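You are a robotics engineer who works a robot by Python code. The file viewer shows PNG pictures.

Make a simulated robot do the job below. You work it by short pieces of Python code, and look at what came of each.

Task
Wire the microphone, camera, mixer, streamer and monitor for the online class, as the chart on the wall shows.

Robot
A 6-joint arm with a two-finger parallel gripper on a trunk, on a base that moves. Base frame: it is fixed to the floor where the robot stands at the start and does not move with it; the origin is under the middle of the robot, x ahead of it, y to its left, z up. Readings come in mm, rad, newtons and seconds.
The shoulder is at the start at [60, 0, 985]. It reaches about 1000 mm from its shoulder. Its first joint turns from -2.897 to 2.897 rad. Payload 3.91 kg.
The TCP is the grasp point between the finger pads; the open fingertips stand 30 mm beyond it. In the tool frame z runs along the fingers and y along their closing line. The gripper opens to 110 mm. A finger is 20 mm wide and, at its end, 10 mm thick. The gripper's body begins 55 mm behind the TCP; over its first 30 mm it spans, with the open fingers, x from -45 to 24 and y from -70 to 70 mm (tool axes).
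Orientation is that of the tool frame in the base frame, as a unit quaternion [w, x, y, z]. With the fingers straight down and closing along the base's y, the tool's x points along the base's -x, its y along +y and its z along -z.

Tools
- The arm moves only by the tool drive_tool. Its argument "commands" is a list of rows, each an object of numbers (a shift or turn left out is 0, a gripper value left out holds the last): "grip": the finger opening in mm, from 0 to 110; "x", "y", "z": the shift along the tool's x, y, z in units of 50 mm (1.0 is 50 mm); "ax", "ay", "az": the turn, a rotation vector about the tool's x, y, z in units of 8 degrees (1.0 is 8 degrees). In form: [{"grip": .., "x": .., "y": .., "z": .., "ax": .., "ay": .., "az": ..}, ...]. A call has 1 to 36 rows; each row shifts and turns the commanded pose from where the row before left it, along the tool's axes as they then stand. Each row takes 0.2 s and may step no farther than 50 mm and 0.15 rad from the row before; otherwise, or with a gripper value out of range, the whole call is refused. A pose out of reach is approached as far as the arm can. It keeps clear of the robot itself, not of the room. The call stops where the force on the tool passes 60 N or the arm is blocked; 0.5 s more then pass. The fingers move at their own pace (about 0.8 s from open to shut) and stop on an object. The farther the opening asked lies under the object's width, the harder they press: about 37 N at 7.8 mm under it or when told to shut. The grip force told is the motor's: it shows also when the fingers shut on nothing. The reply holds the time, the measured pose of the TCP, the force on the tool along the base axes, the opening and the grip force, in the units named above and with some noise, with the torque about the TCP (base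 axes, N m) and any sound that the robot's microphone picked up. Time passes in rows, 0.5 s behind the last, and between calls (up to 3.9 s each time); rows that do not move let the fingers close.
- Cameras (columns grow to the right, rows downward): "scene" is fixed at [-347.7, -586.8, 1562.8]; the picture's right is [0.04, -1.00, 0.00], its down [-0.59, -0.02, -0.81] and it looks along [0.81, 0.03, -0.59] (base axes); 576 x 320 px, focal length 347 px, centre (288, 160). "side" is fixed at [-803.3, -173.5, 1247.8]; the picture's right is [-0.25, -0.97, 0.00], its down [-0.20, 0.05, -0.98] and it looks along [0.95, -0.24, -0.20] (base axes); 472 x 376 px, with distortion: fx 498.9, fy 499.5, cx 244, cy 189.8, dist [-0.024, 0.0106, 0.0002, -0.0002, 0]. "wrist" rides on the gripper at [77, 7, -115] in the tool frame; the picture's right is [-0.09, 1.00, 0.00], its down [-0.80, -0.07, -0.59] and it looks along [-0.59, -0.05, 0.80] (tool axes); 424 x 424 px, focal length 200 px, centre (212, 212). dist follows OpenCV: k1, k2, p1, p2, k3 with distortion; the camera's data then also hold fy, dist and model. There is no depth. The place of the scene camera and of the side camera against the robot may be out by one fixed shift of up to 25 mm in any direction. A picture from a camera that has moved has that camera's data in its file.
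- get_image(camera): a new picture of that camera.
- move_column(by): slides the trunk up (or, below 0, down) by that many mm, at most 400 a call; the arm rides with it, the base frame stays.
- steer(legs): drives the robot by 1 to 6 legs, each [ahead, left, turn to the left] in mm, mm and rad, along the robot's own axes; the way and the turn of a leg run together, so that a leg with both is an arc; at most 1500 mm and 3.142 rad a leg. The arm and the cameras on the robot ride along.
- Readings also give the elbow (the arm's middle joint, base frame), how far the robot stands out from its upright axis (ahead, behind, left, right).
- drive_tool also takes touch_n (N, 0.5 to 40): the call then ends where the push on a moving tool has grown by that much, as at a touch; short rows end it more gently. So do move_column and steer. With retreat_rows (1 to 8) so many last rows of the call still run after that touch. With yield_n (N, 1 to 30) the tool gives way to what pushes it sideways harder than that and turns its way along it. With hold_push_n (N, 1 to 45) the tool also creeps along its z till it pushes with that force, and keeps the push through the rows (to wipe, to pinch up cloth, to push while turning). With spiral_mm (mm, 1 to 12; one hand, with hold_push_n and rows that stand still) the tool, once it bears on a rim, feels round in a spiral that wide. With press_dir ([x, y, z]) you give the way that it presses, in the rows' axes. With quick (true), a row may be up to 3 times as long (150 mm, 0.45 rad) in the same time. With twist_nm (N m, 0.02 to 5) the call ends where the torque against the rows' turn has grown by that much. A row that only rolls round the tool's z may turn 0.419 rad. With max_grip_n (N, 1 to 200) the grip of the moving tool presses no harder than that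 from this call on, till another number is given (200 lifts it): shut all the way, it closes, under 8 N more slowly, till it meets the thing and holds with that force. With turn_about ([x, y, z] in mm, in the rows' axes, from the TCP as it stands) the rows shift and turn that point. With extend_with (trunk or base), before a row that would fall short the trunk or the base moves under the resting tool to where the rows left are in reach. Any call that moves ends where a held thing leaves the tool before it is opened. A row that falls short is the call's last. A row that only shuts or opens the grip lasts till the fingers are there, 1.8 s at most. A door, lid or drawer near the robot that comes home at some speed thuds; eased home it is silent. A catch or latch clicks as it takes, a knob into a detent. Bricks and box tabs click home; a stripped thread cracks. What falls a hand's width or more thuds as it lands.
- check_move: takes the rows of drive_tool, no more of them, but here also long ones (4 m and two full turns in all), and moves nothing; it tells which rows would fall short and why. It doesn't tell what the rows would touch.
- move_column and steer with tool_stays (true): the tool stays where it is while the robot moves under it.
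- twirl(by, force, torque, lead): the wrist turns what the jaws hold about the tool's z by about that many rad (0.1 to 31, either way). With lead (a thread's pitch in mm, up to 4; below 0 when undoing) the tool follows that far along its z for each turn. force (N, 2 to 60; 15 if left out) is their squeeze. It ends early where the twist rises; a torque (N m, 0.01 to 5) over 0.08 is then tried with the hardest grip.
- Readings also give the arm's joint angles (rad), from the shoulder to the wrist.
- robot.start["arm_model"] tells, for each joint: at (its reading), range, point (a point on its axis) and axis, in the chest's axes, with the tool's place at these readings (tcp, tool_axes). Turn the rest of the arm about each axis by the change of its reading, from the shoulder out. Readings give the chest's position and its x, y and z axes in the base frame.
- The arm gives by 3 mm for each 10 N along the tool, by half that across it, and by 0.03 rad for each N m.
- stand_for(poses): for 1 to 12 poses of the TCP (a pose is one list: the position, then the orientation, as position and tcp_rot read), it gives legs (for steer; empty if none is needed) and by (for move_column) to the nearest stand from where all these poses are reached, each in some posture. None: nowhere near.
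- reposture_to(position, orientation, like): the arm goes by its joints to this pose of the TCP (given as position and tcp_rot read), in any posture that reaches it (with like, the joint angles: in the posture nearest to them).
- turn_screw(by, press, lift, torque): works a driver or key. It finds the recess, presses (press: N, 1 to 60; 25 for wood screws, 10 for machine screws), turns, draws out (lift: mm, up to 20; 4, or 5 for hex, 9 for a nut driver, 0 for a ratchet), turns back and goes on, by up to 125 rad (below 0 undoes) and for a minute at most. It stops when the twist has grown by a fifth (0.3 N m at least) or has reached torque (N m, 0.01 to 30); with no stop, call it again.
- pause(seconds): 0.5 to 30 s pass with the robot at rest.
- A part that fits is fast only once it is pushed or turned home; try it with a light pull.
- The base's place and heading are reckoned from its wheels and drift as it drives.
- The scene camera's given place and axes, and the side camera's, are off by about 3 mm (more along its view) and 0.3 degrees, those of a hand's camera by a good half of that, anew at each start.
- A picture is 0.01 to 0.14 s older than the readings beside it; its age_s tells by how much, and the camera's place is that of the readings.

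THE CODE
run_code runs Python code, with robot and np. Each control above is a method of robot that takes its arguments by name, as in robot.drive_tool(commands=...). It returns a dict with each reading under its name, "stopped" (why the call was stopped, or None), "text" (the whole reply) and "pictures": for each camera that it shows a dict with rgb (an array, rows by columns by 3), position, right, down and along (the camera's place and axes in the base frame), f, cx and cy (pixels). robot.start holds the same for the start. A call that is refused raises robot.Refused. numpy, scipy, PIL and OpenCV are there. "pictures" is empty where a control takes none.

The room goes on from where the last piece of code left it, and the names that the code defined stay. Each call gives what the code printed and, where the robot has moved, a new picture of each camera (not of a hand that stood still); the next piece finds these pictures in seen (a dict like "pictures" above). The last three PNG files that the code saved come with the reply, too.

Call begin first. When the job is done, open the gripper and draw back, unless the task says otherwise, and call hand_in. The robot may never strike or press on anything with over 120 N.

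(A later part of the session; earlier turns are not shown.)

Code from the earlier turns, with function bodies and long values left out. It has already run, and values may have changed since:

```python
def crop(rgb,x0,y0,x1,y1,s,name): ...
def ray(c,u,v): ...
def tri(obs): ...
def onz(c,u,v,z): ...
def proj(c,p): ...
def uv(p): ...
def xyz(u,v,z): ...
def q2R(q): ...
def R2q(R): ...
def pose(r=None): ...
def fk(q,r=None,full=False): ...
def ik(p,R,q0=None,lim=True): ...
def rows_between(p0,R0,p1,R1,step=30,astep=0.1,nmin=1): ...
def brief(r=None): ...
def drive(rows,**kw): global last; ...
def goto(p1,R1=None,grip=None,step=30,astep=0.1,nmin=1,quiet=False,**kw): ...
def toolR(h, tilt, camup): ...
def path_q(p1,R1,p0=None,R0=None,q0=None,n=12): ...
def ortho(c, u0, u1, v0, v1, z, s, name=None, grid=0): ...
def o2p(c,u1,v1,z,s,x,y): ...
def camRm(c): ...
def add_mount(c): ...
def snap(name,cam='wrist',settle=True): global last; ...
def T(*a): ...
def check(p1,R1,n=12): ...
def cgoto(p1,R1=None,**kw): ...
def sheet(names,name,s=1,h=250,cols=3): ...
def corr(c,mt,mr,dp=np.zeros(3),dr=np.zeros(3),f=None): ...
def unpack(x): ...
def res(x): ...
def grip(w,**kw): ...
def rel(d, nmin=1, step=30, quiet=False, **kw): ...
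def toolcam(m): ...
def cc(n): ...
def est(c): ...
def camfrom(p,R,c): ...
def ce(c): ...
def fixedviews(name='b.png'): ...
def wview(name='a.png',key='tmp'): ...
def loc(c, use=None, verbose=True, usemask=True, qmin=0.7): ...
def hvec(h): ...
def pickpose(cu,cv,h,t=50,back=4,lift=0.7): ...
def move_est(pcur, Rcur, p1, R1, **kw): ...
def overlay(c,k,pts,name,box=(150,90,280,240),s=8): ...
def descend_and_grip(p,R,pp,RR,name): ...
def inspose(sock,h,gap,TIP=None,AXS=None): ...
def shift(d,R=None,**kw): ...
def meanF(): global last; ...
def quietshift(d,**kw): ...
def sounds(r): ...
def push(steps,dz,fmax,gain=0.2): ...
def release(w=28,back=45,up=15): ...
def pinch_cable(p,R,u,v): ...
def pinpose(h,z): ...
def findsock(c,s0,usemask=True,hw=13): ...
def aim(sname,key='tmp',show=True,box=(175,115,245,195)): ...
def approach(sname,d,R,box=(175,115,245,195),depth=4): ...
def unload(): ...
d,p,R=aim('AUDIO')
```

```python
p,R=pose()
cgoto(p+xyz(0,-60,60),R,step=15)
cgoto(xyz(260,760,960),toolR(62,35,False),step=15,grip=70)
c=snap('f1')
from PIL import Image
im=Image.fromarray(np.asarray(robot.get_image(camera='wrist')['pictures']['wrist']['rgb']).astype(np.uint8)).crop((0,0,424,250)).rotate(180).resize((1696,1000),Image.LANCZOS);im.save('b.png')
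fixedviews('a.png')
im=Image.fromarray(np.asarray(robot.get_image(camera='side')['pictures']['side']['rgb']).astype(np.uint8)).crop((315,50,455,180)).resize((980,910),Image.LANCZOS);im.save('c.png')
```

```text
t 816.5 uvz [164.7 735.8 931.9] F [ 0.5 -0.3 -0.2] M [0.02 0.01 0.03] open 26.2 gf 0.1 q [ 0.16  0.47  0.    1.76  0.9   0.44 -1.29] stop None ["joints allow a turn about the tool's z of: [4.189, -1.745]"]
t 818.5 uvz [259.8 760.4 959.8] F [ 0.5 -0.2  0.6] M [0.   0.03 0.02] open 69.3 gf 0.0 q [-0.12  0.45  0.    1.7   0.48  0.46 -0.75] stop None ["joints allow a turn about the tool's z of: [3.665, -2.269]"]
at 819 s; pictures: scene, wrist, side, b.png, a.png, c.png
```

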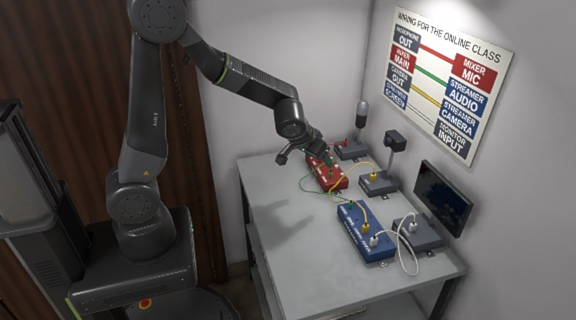

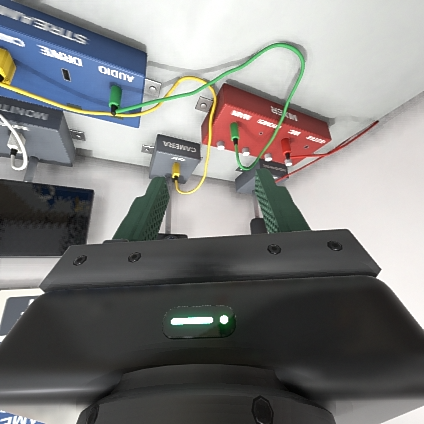

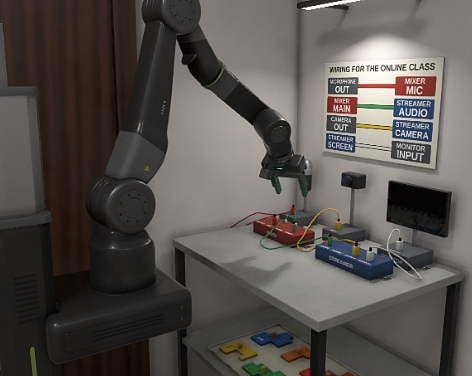

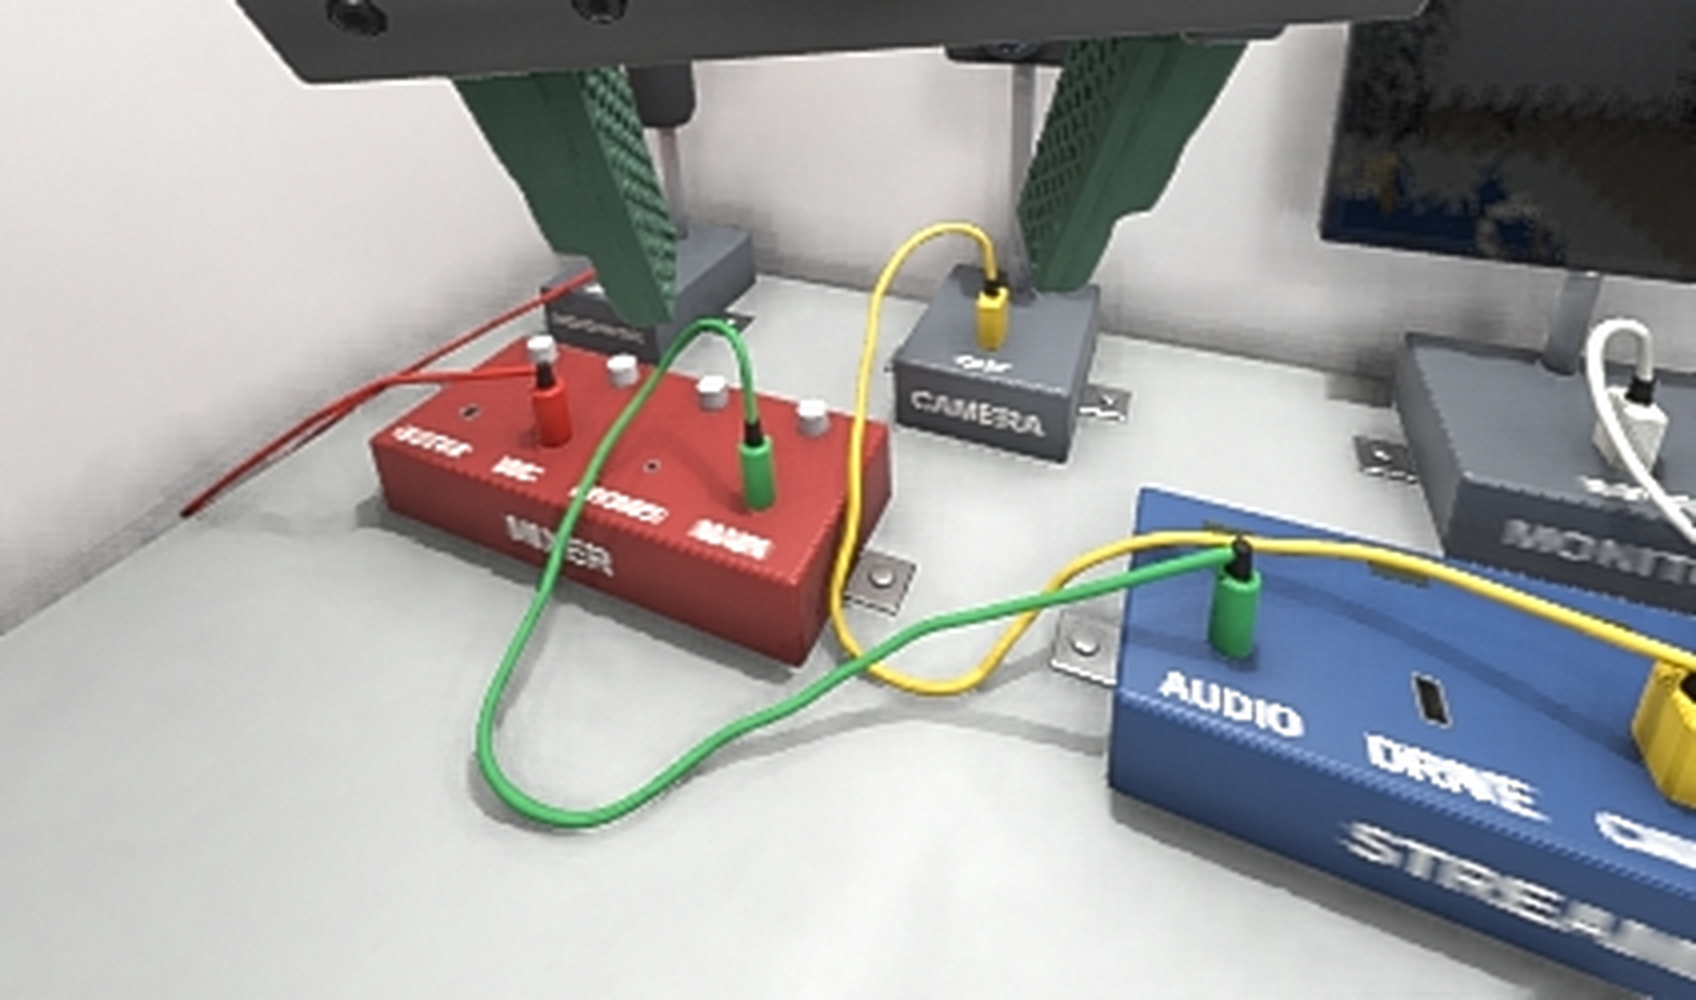

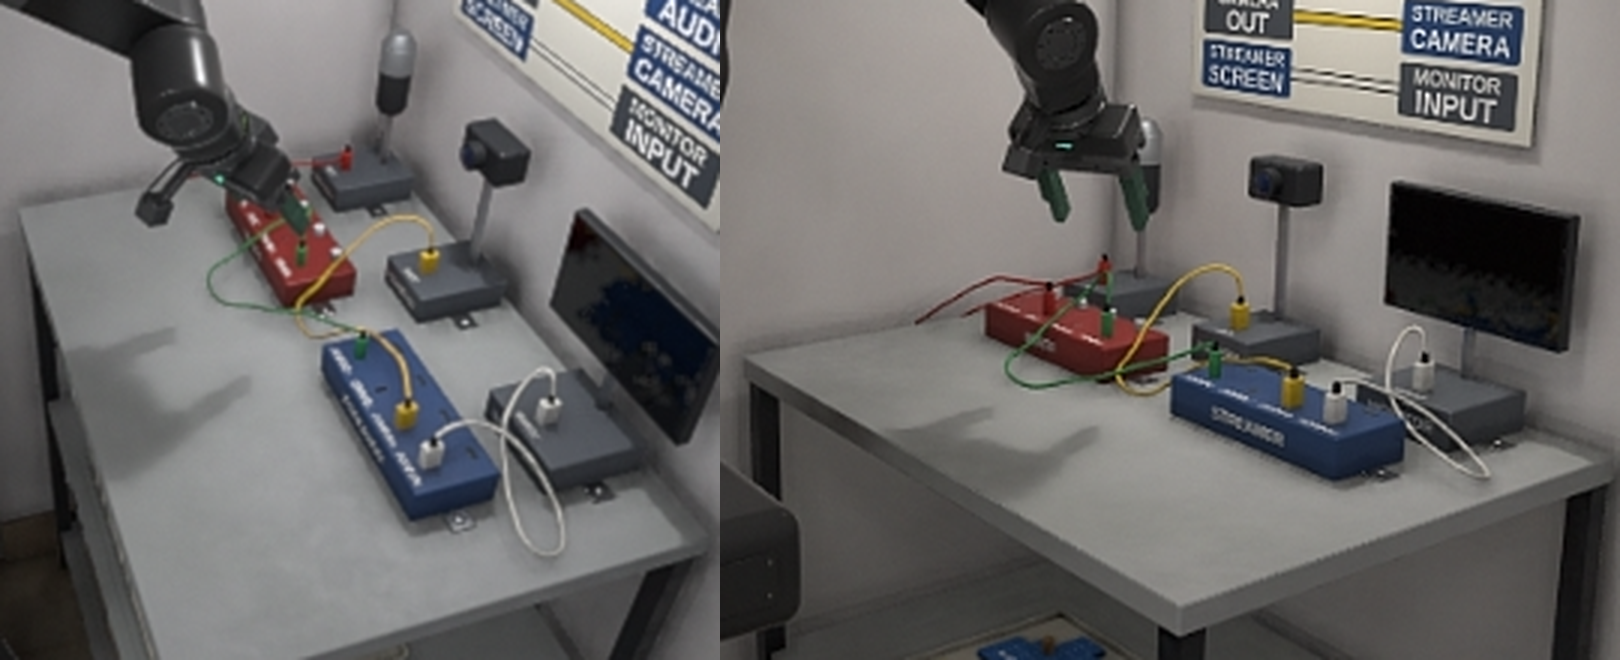

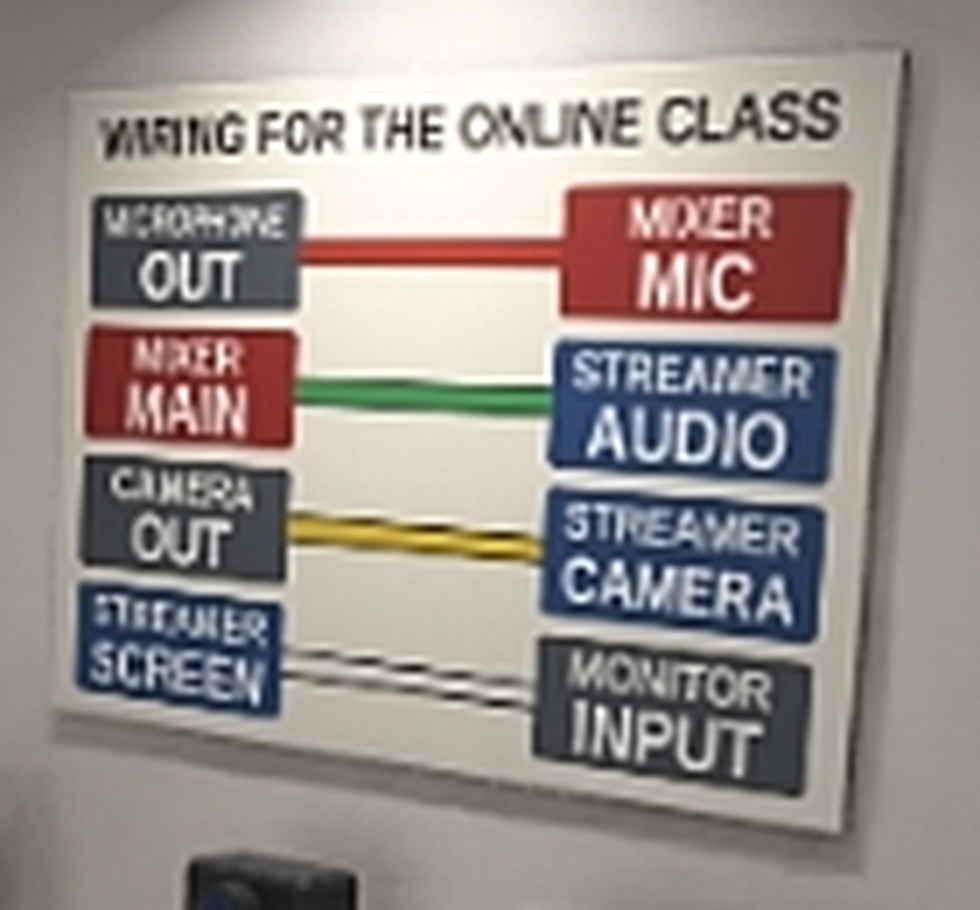

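```python
def wv2(f,box=(0,0,424,250),s=4):
    im=Image.fromarray(np.asarray(robot.get_image(camera='wrist')['pictures']['wrist']['rgb']).astype(np.uint8)).crop(box).rotate(180)
    im.resize((im.width*s,im.height*s),Image.LANCZOS).save(f)
cgoto(xyz(410,840,950),toolR(58,50,False),step=15,grip=100)
wv2('a.png',(110,40,340,220),6)
cgoto(xyz(250,790,960),toolR(62,40,False),step=20)
cgoto(xyz(90,830,940),toolR(75,45,False),step=20)
wv2('b.png',(90,20,340,220),6)
```

```text
t 822.4 uvz [408.9 841.1 950.2] F [ 0.9 -0.3  0.1] M [-0.02 -0.03  0.02] open 99.4 gf 0.2 q [-0.33  0.63  0.    1.5   0.88  0.23 -1.02] stop None ["joints allow a turn about the tool's z of: [4.014, -1.92]"]
t 825.0 uvz [249.8 791.  960.1] F [-0.1 -0.4 -0.1] M [-0.07 -0.02 -0.04] open 99.4 gf 0.0 q [-0.05  0.5   0.    1.63  0.69  0.45 -0.98] stop None ["joints allow a turn about the tool's z of: [4.014, -1.92]"]
t 827.3 uvz [ 88.4 829.6 939.6] F [-0.4  0.3 -0.4] M [ 0.02  0.02 -0.02] open 99.4 gf 0.1 q [ 0.27  0.63  0.    1.5   0.91  0.48 -1.25] stop None ["joints allow a turn about the tool's z of: [4.189, -1.745]"]
at 827 s; pictures: scene, wrist, side, a.png, b.png
```

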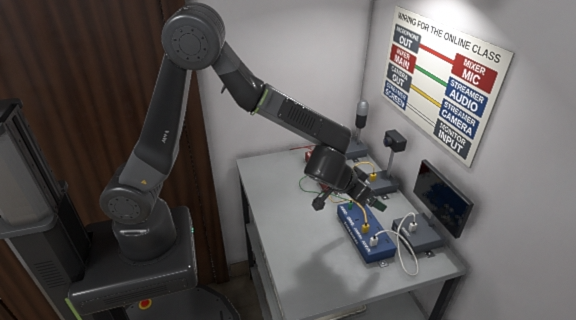

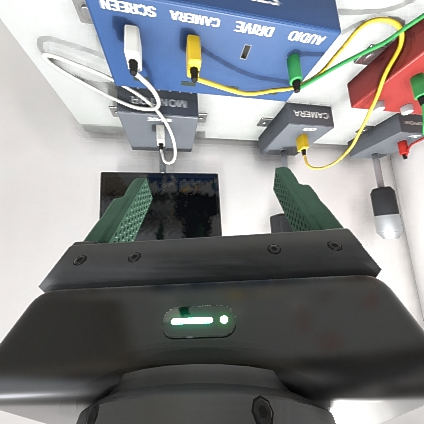

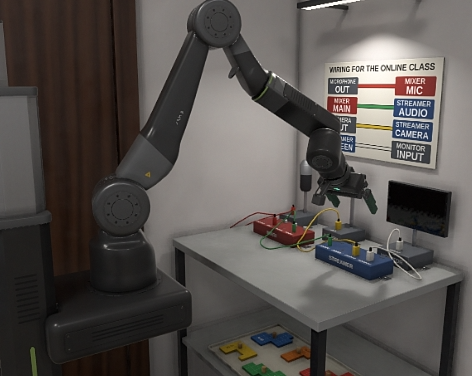

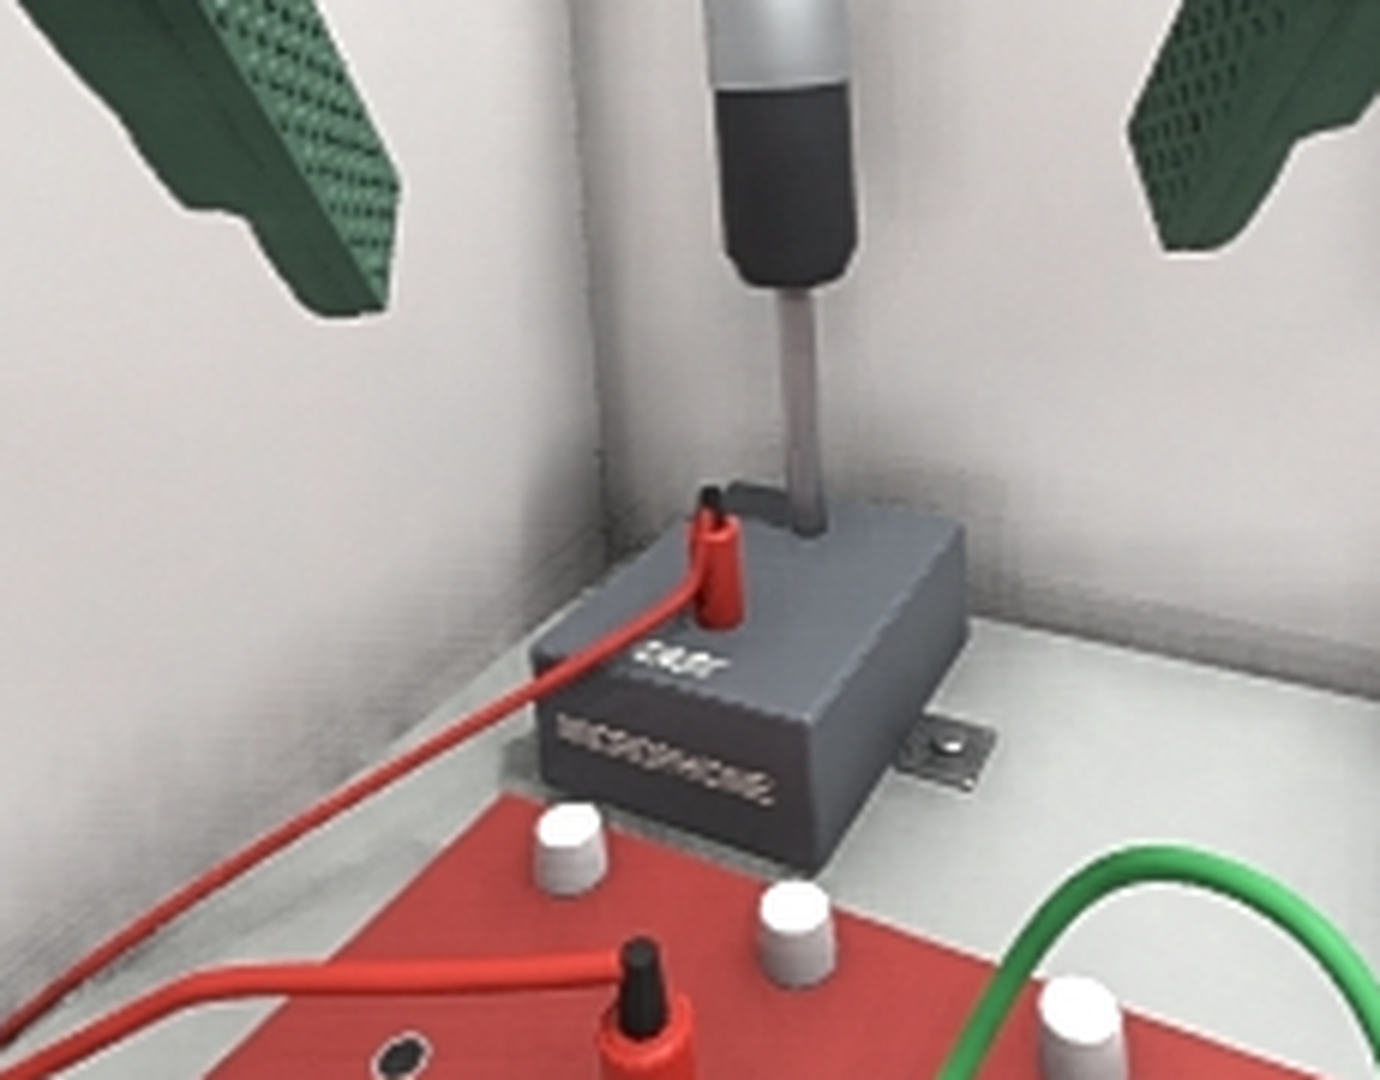

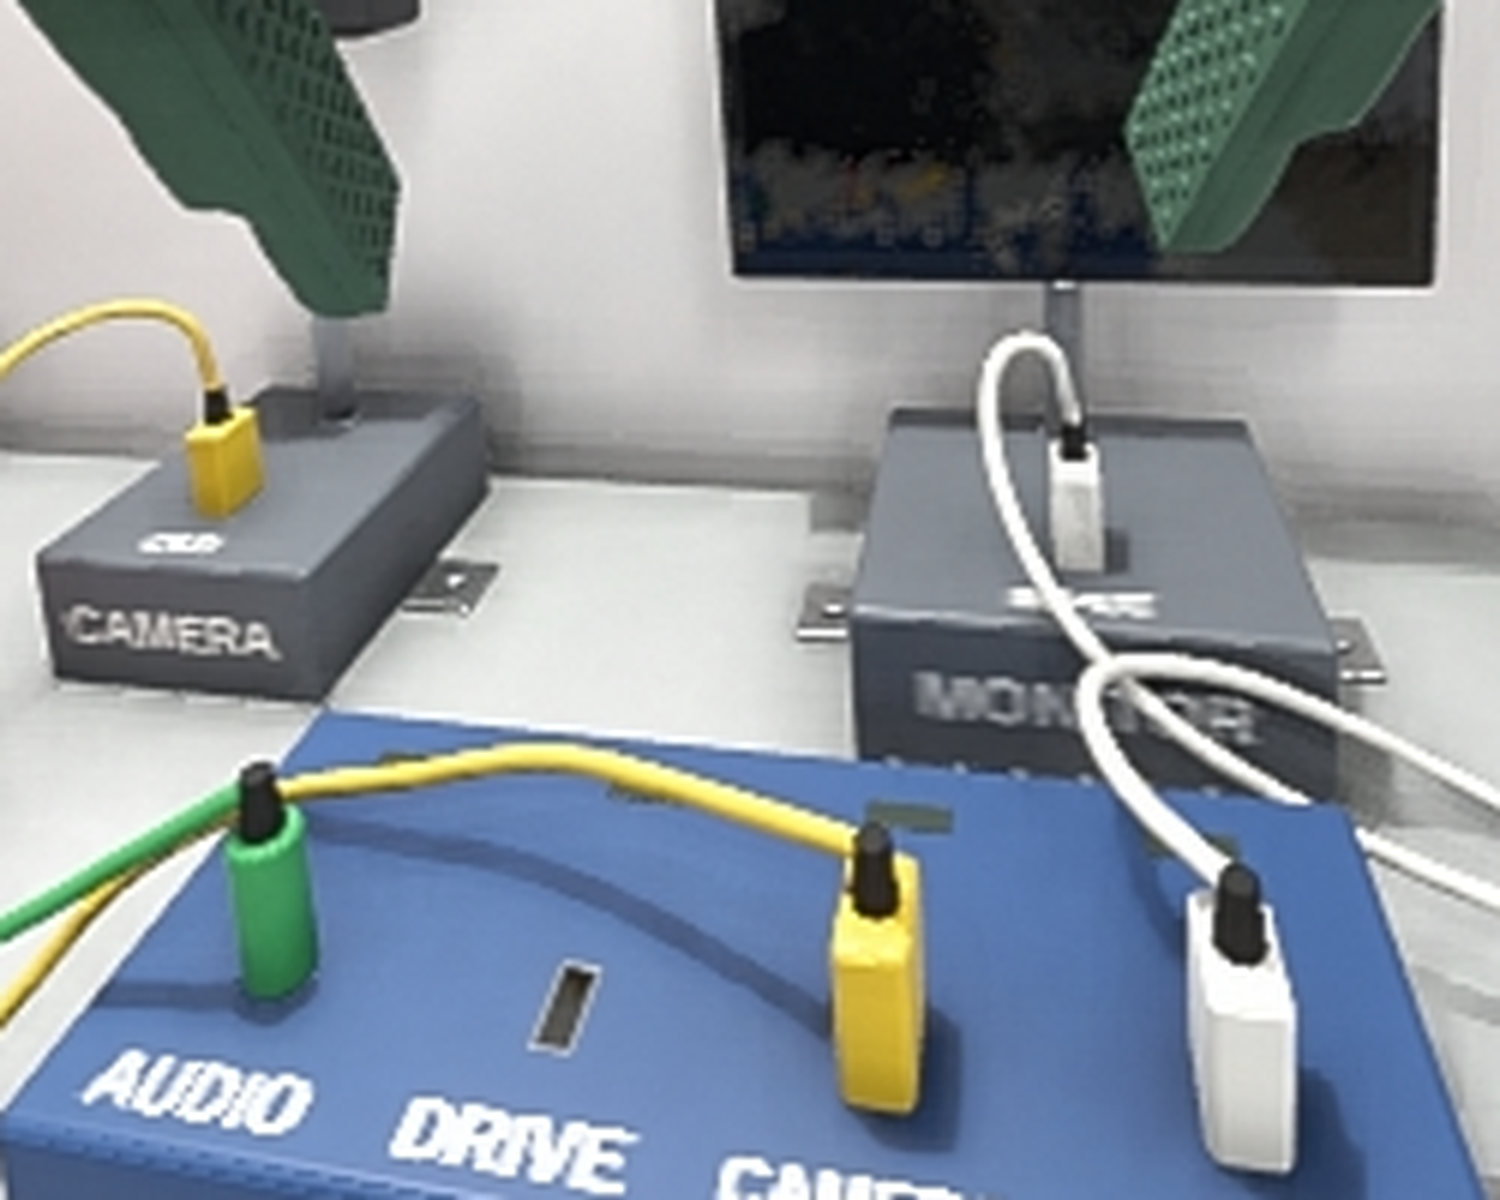

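```python
cgoto(xyz(130,740,1000),toolR(70,30,False),step=20)
cgoto(xyz(200,560,1050),toolR(70,10,False),step=25,grip=110)
r=robot.pause(seconds=5);print(r['text'])
fixedviews('a.png')
```

```text
t 829.0 uvz [ 131.   738.9 1000.9] F [ 0.9 -0.1  0.3] M [ 0.    0.   -0.02] open 99.4 gf 0.1 q [ 0.15  0.38  0.    1.65  0.39  0.69 -0.76] stop None ["joints allow a turn about the tool's z of: [3.665, -2.269]"]
t 831.9 uvz [ 201.4  559.7 1050.1] F [ 0.2 -0.4  0.1] M [ 0.01 -0.03  0.  ] open 109.5 gf 0.1 q [-0.14 -0.02  0.    1.9   0.05  1.09 -0.23] stop None ["joints allow a turn about the tool's z of: [3.142, -2.793]"]
t: 836.9
position: [358.0, -475.1, 1050.1]
tcp_rot: [0.079, 0.444, 0.892, -0.037]
contact_force: [0.0, 0.1, 1.2]
mean force: [0.02, -0.06, -0.06]
moment: [0.05, 0.0, -0.03]
opening: 109.5
grip_force: 0.0
joint angles: [-0.138, -0.017, 0.0, 1.901, 0.047, 1.087, -0.234]
elbow: [259.8, -123.9, 1415.0]
trunk travel left (down, up): [-400.0, 140.0]
robot x, y, heading: [267.4, -119.8, -1.274]
stands out: [406.0, 280.0, 280.0, 280.0]
chest position: [265.7, -119.5, 984.3]
chest axes: [[0.2886, -0.9575, 0.0], [0.9575, 0.2886, 0.0], [-0.0001, 0.0, 1.0]]
at 837 s; pictures: scene, wrist, side, a.png
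```

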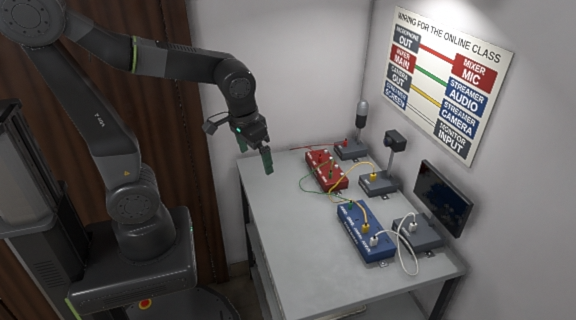

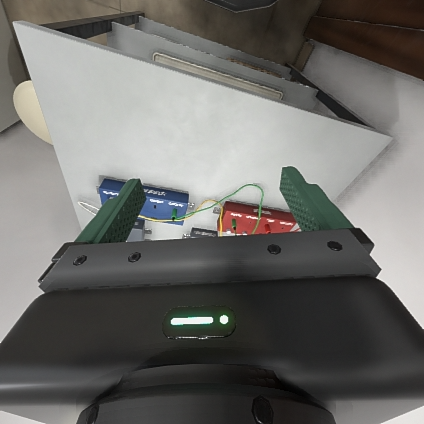

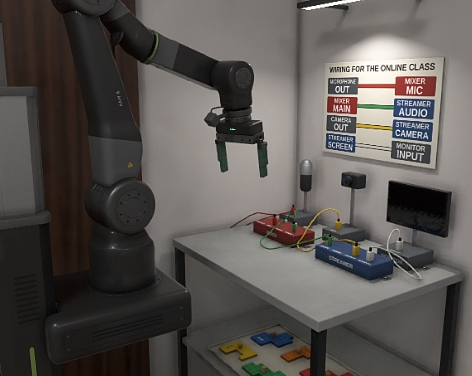

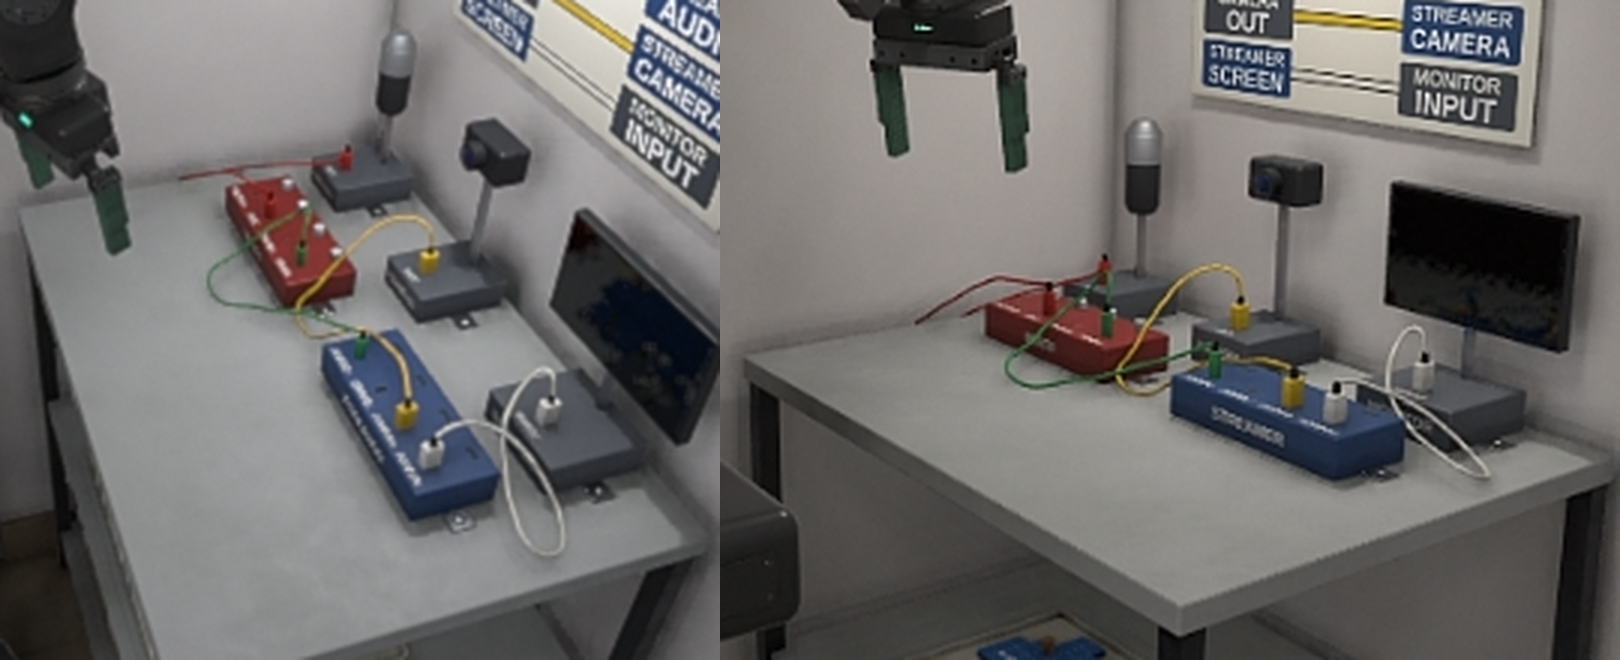

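Request:
hand_in()

```text
Handed in.
```

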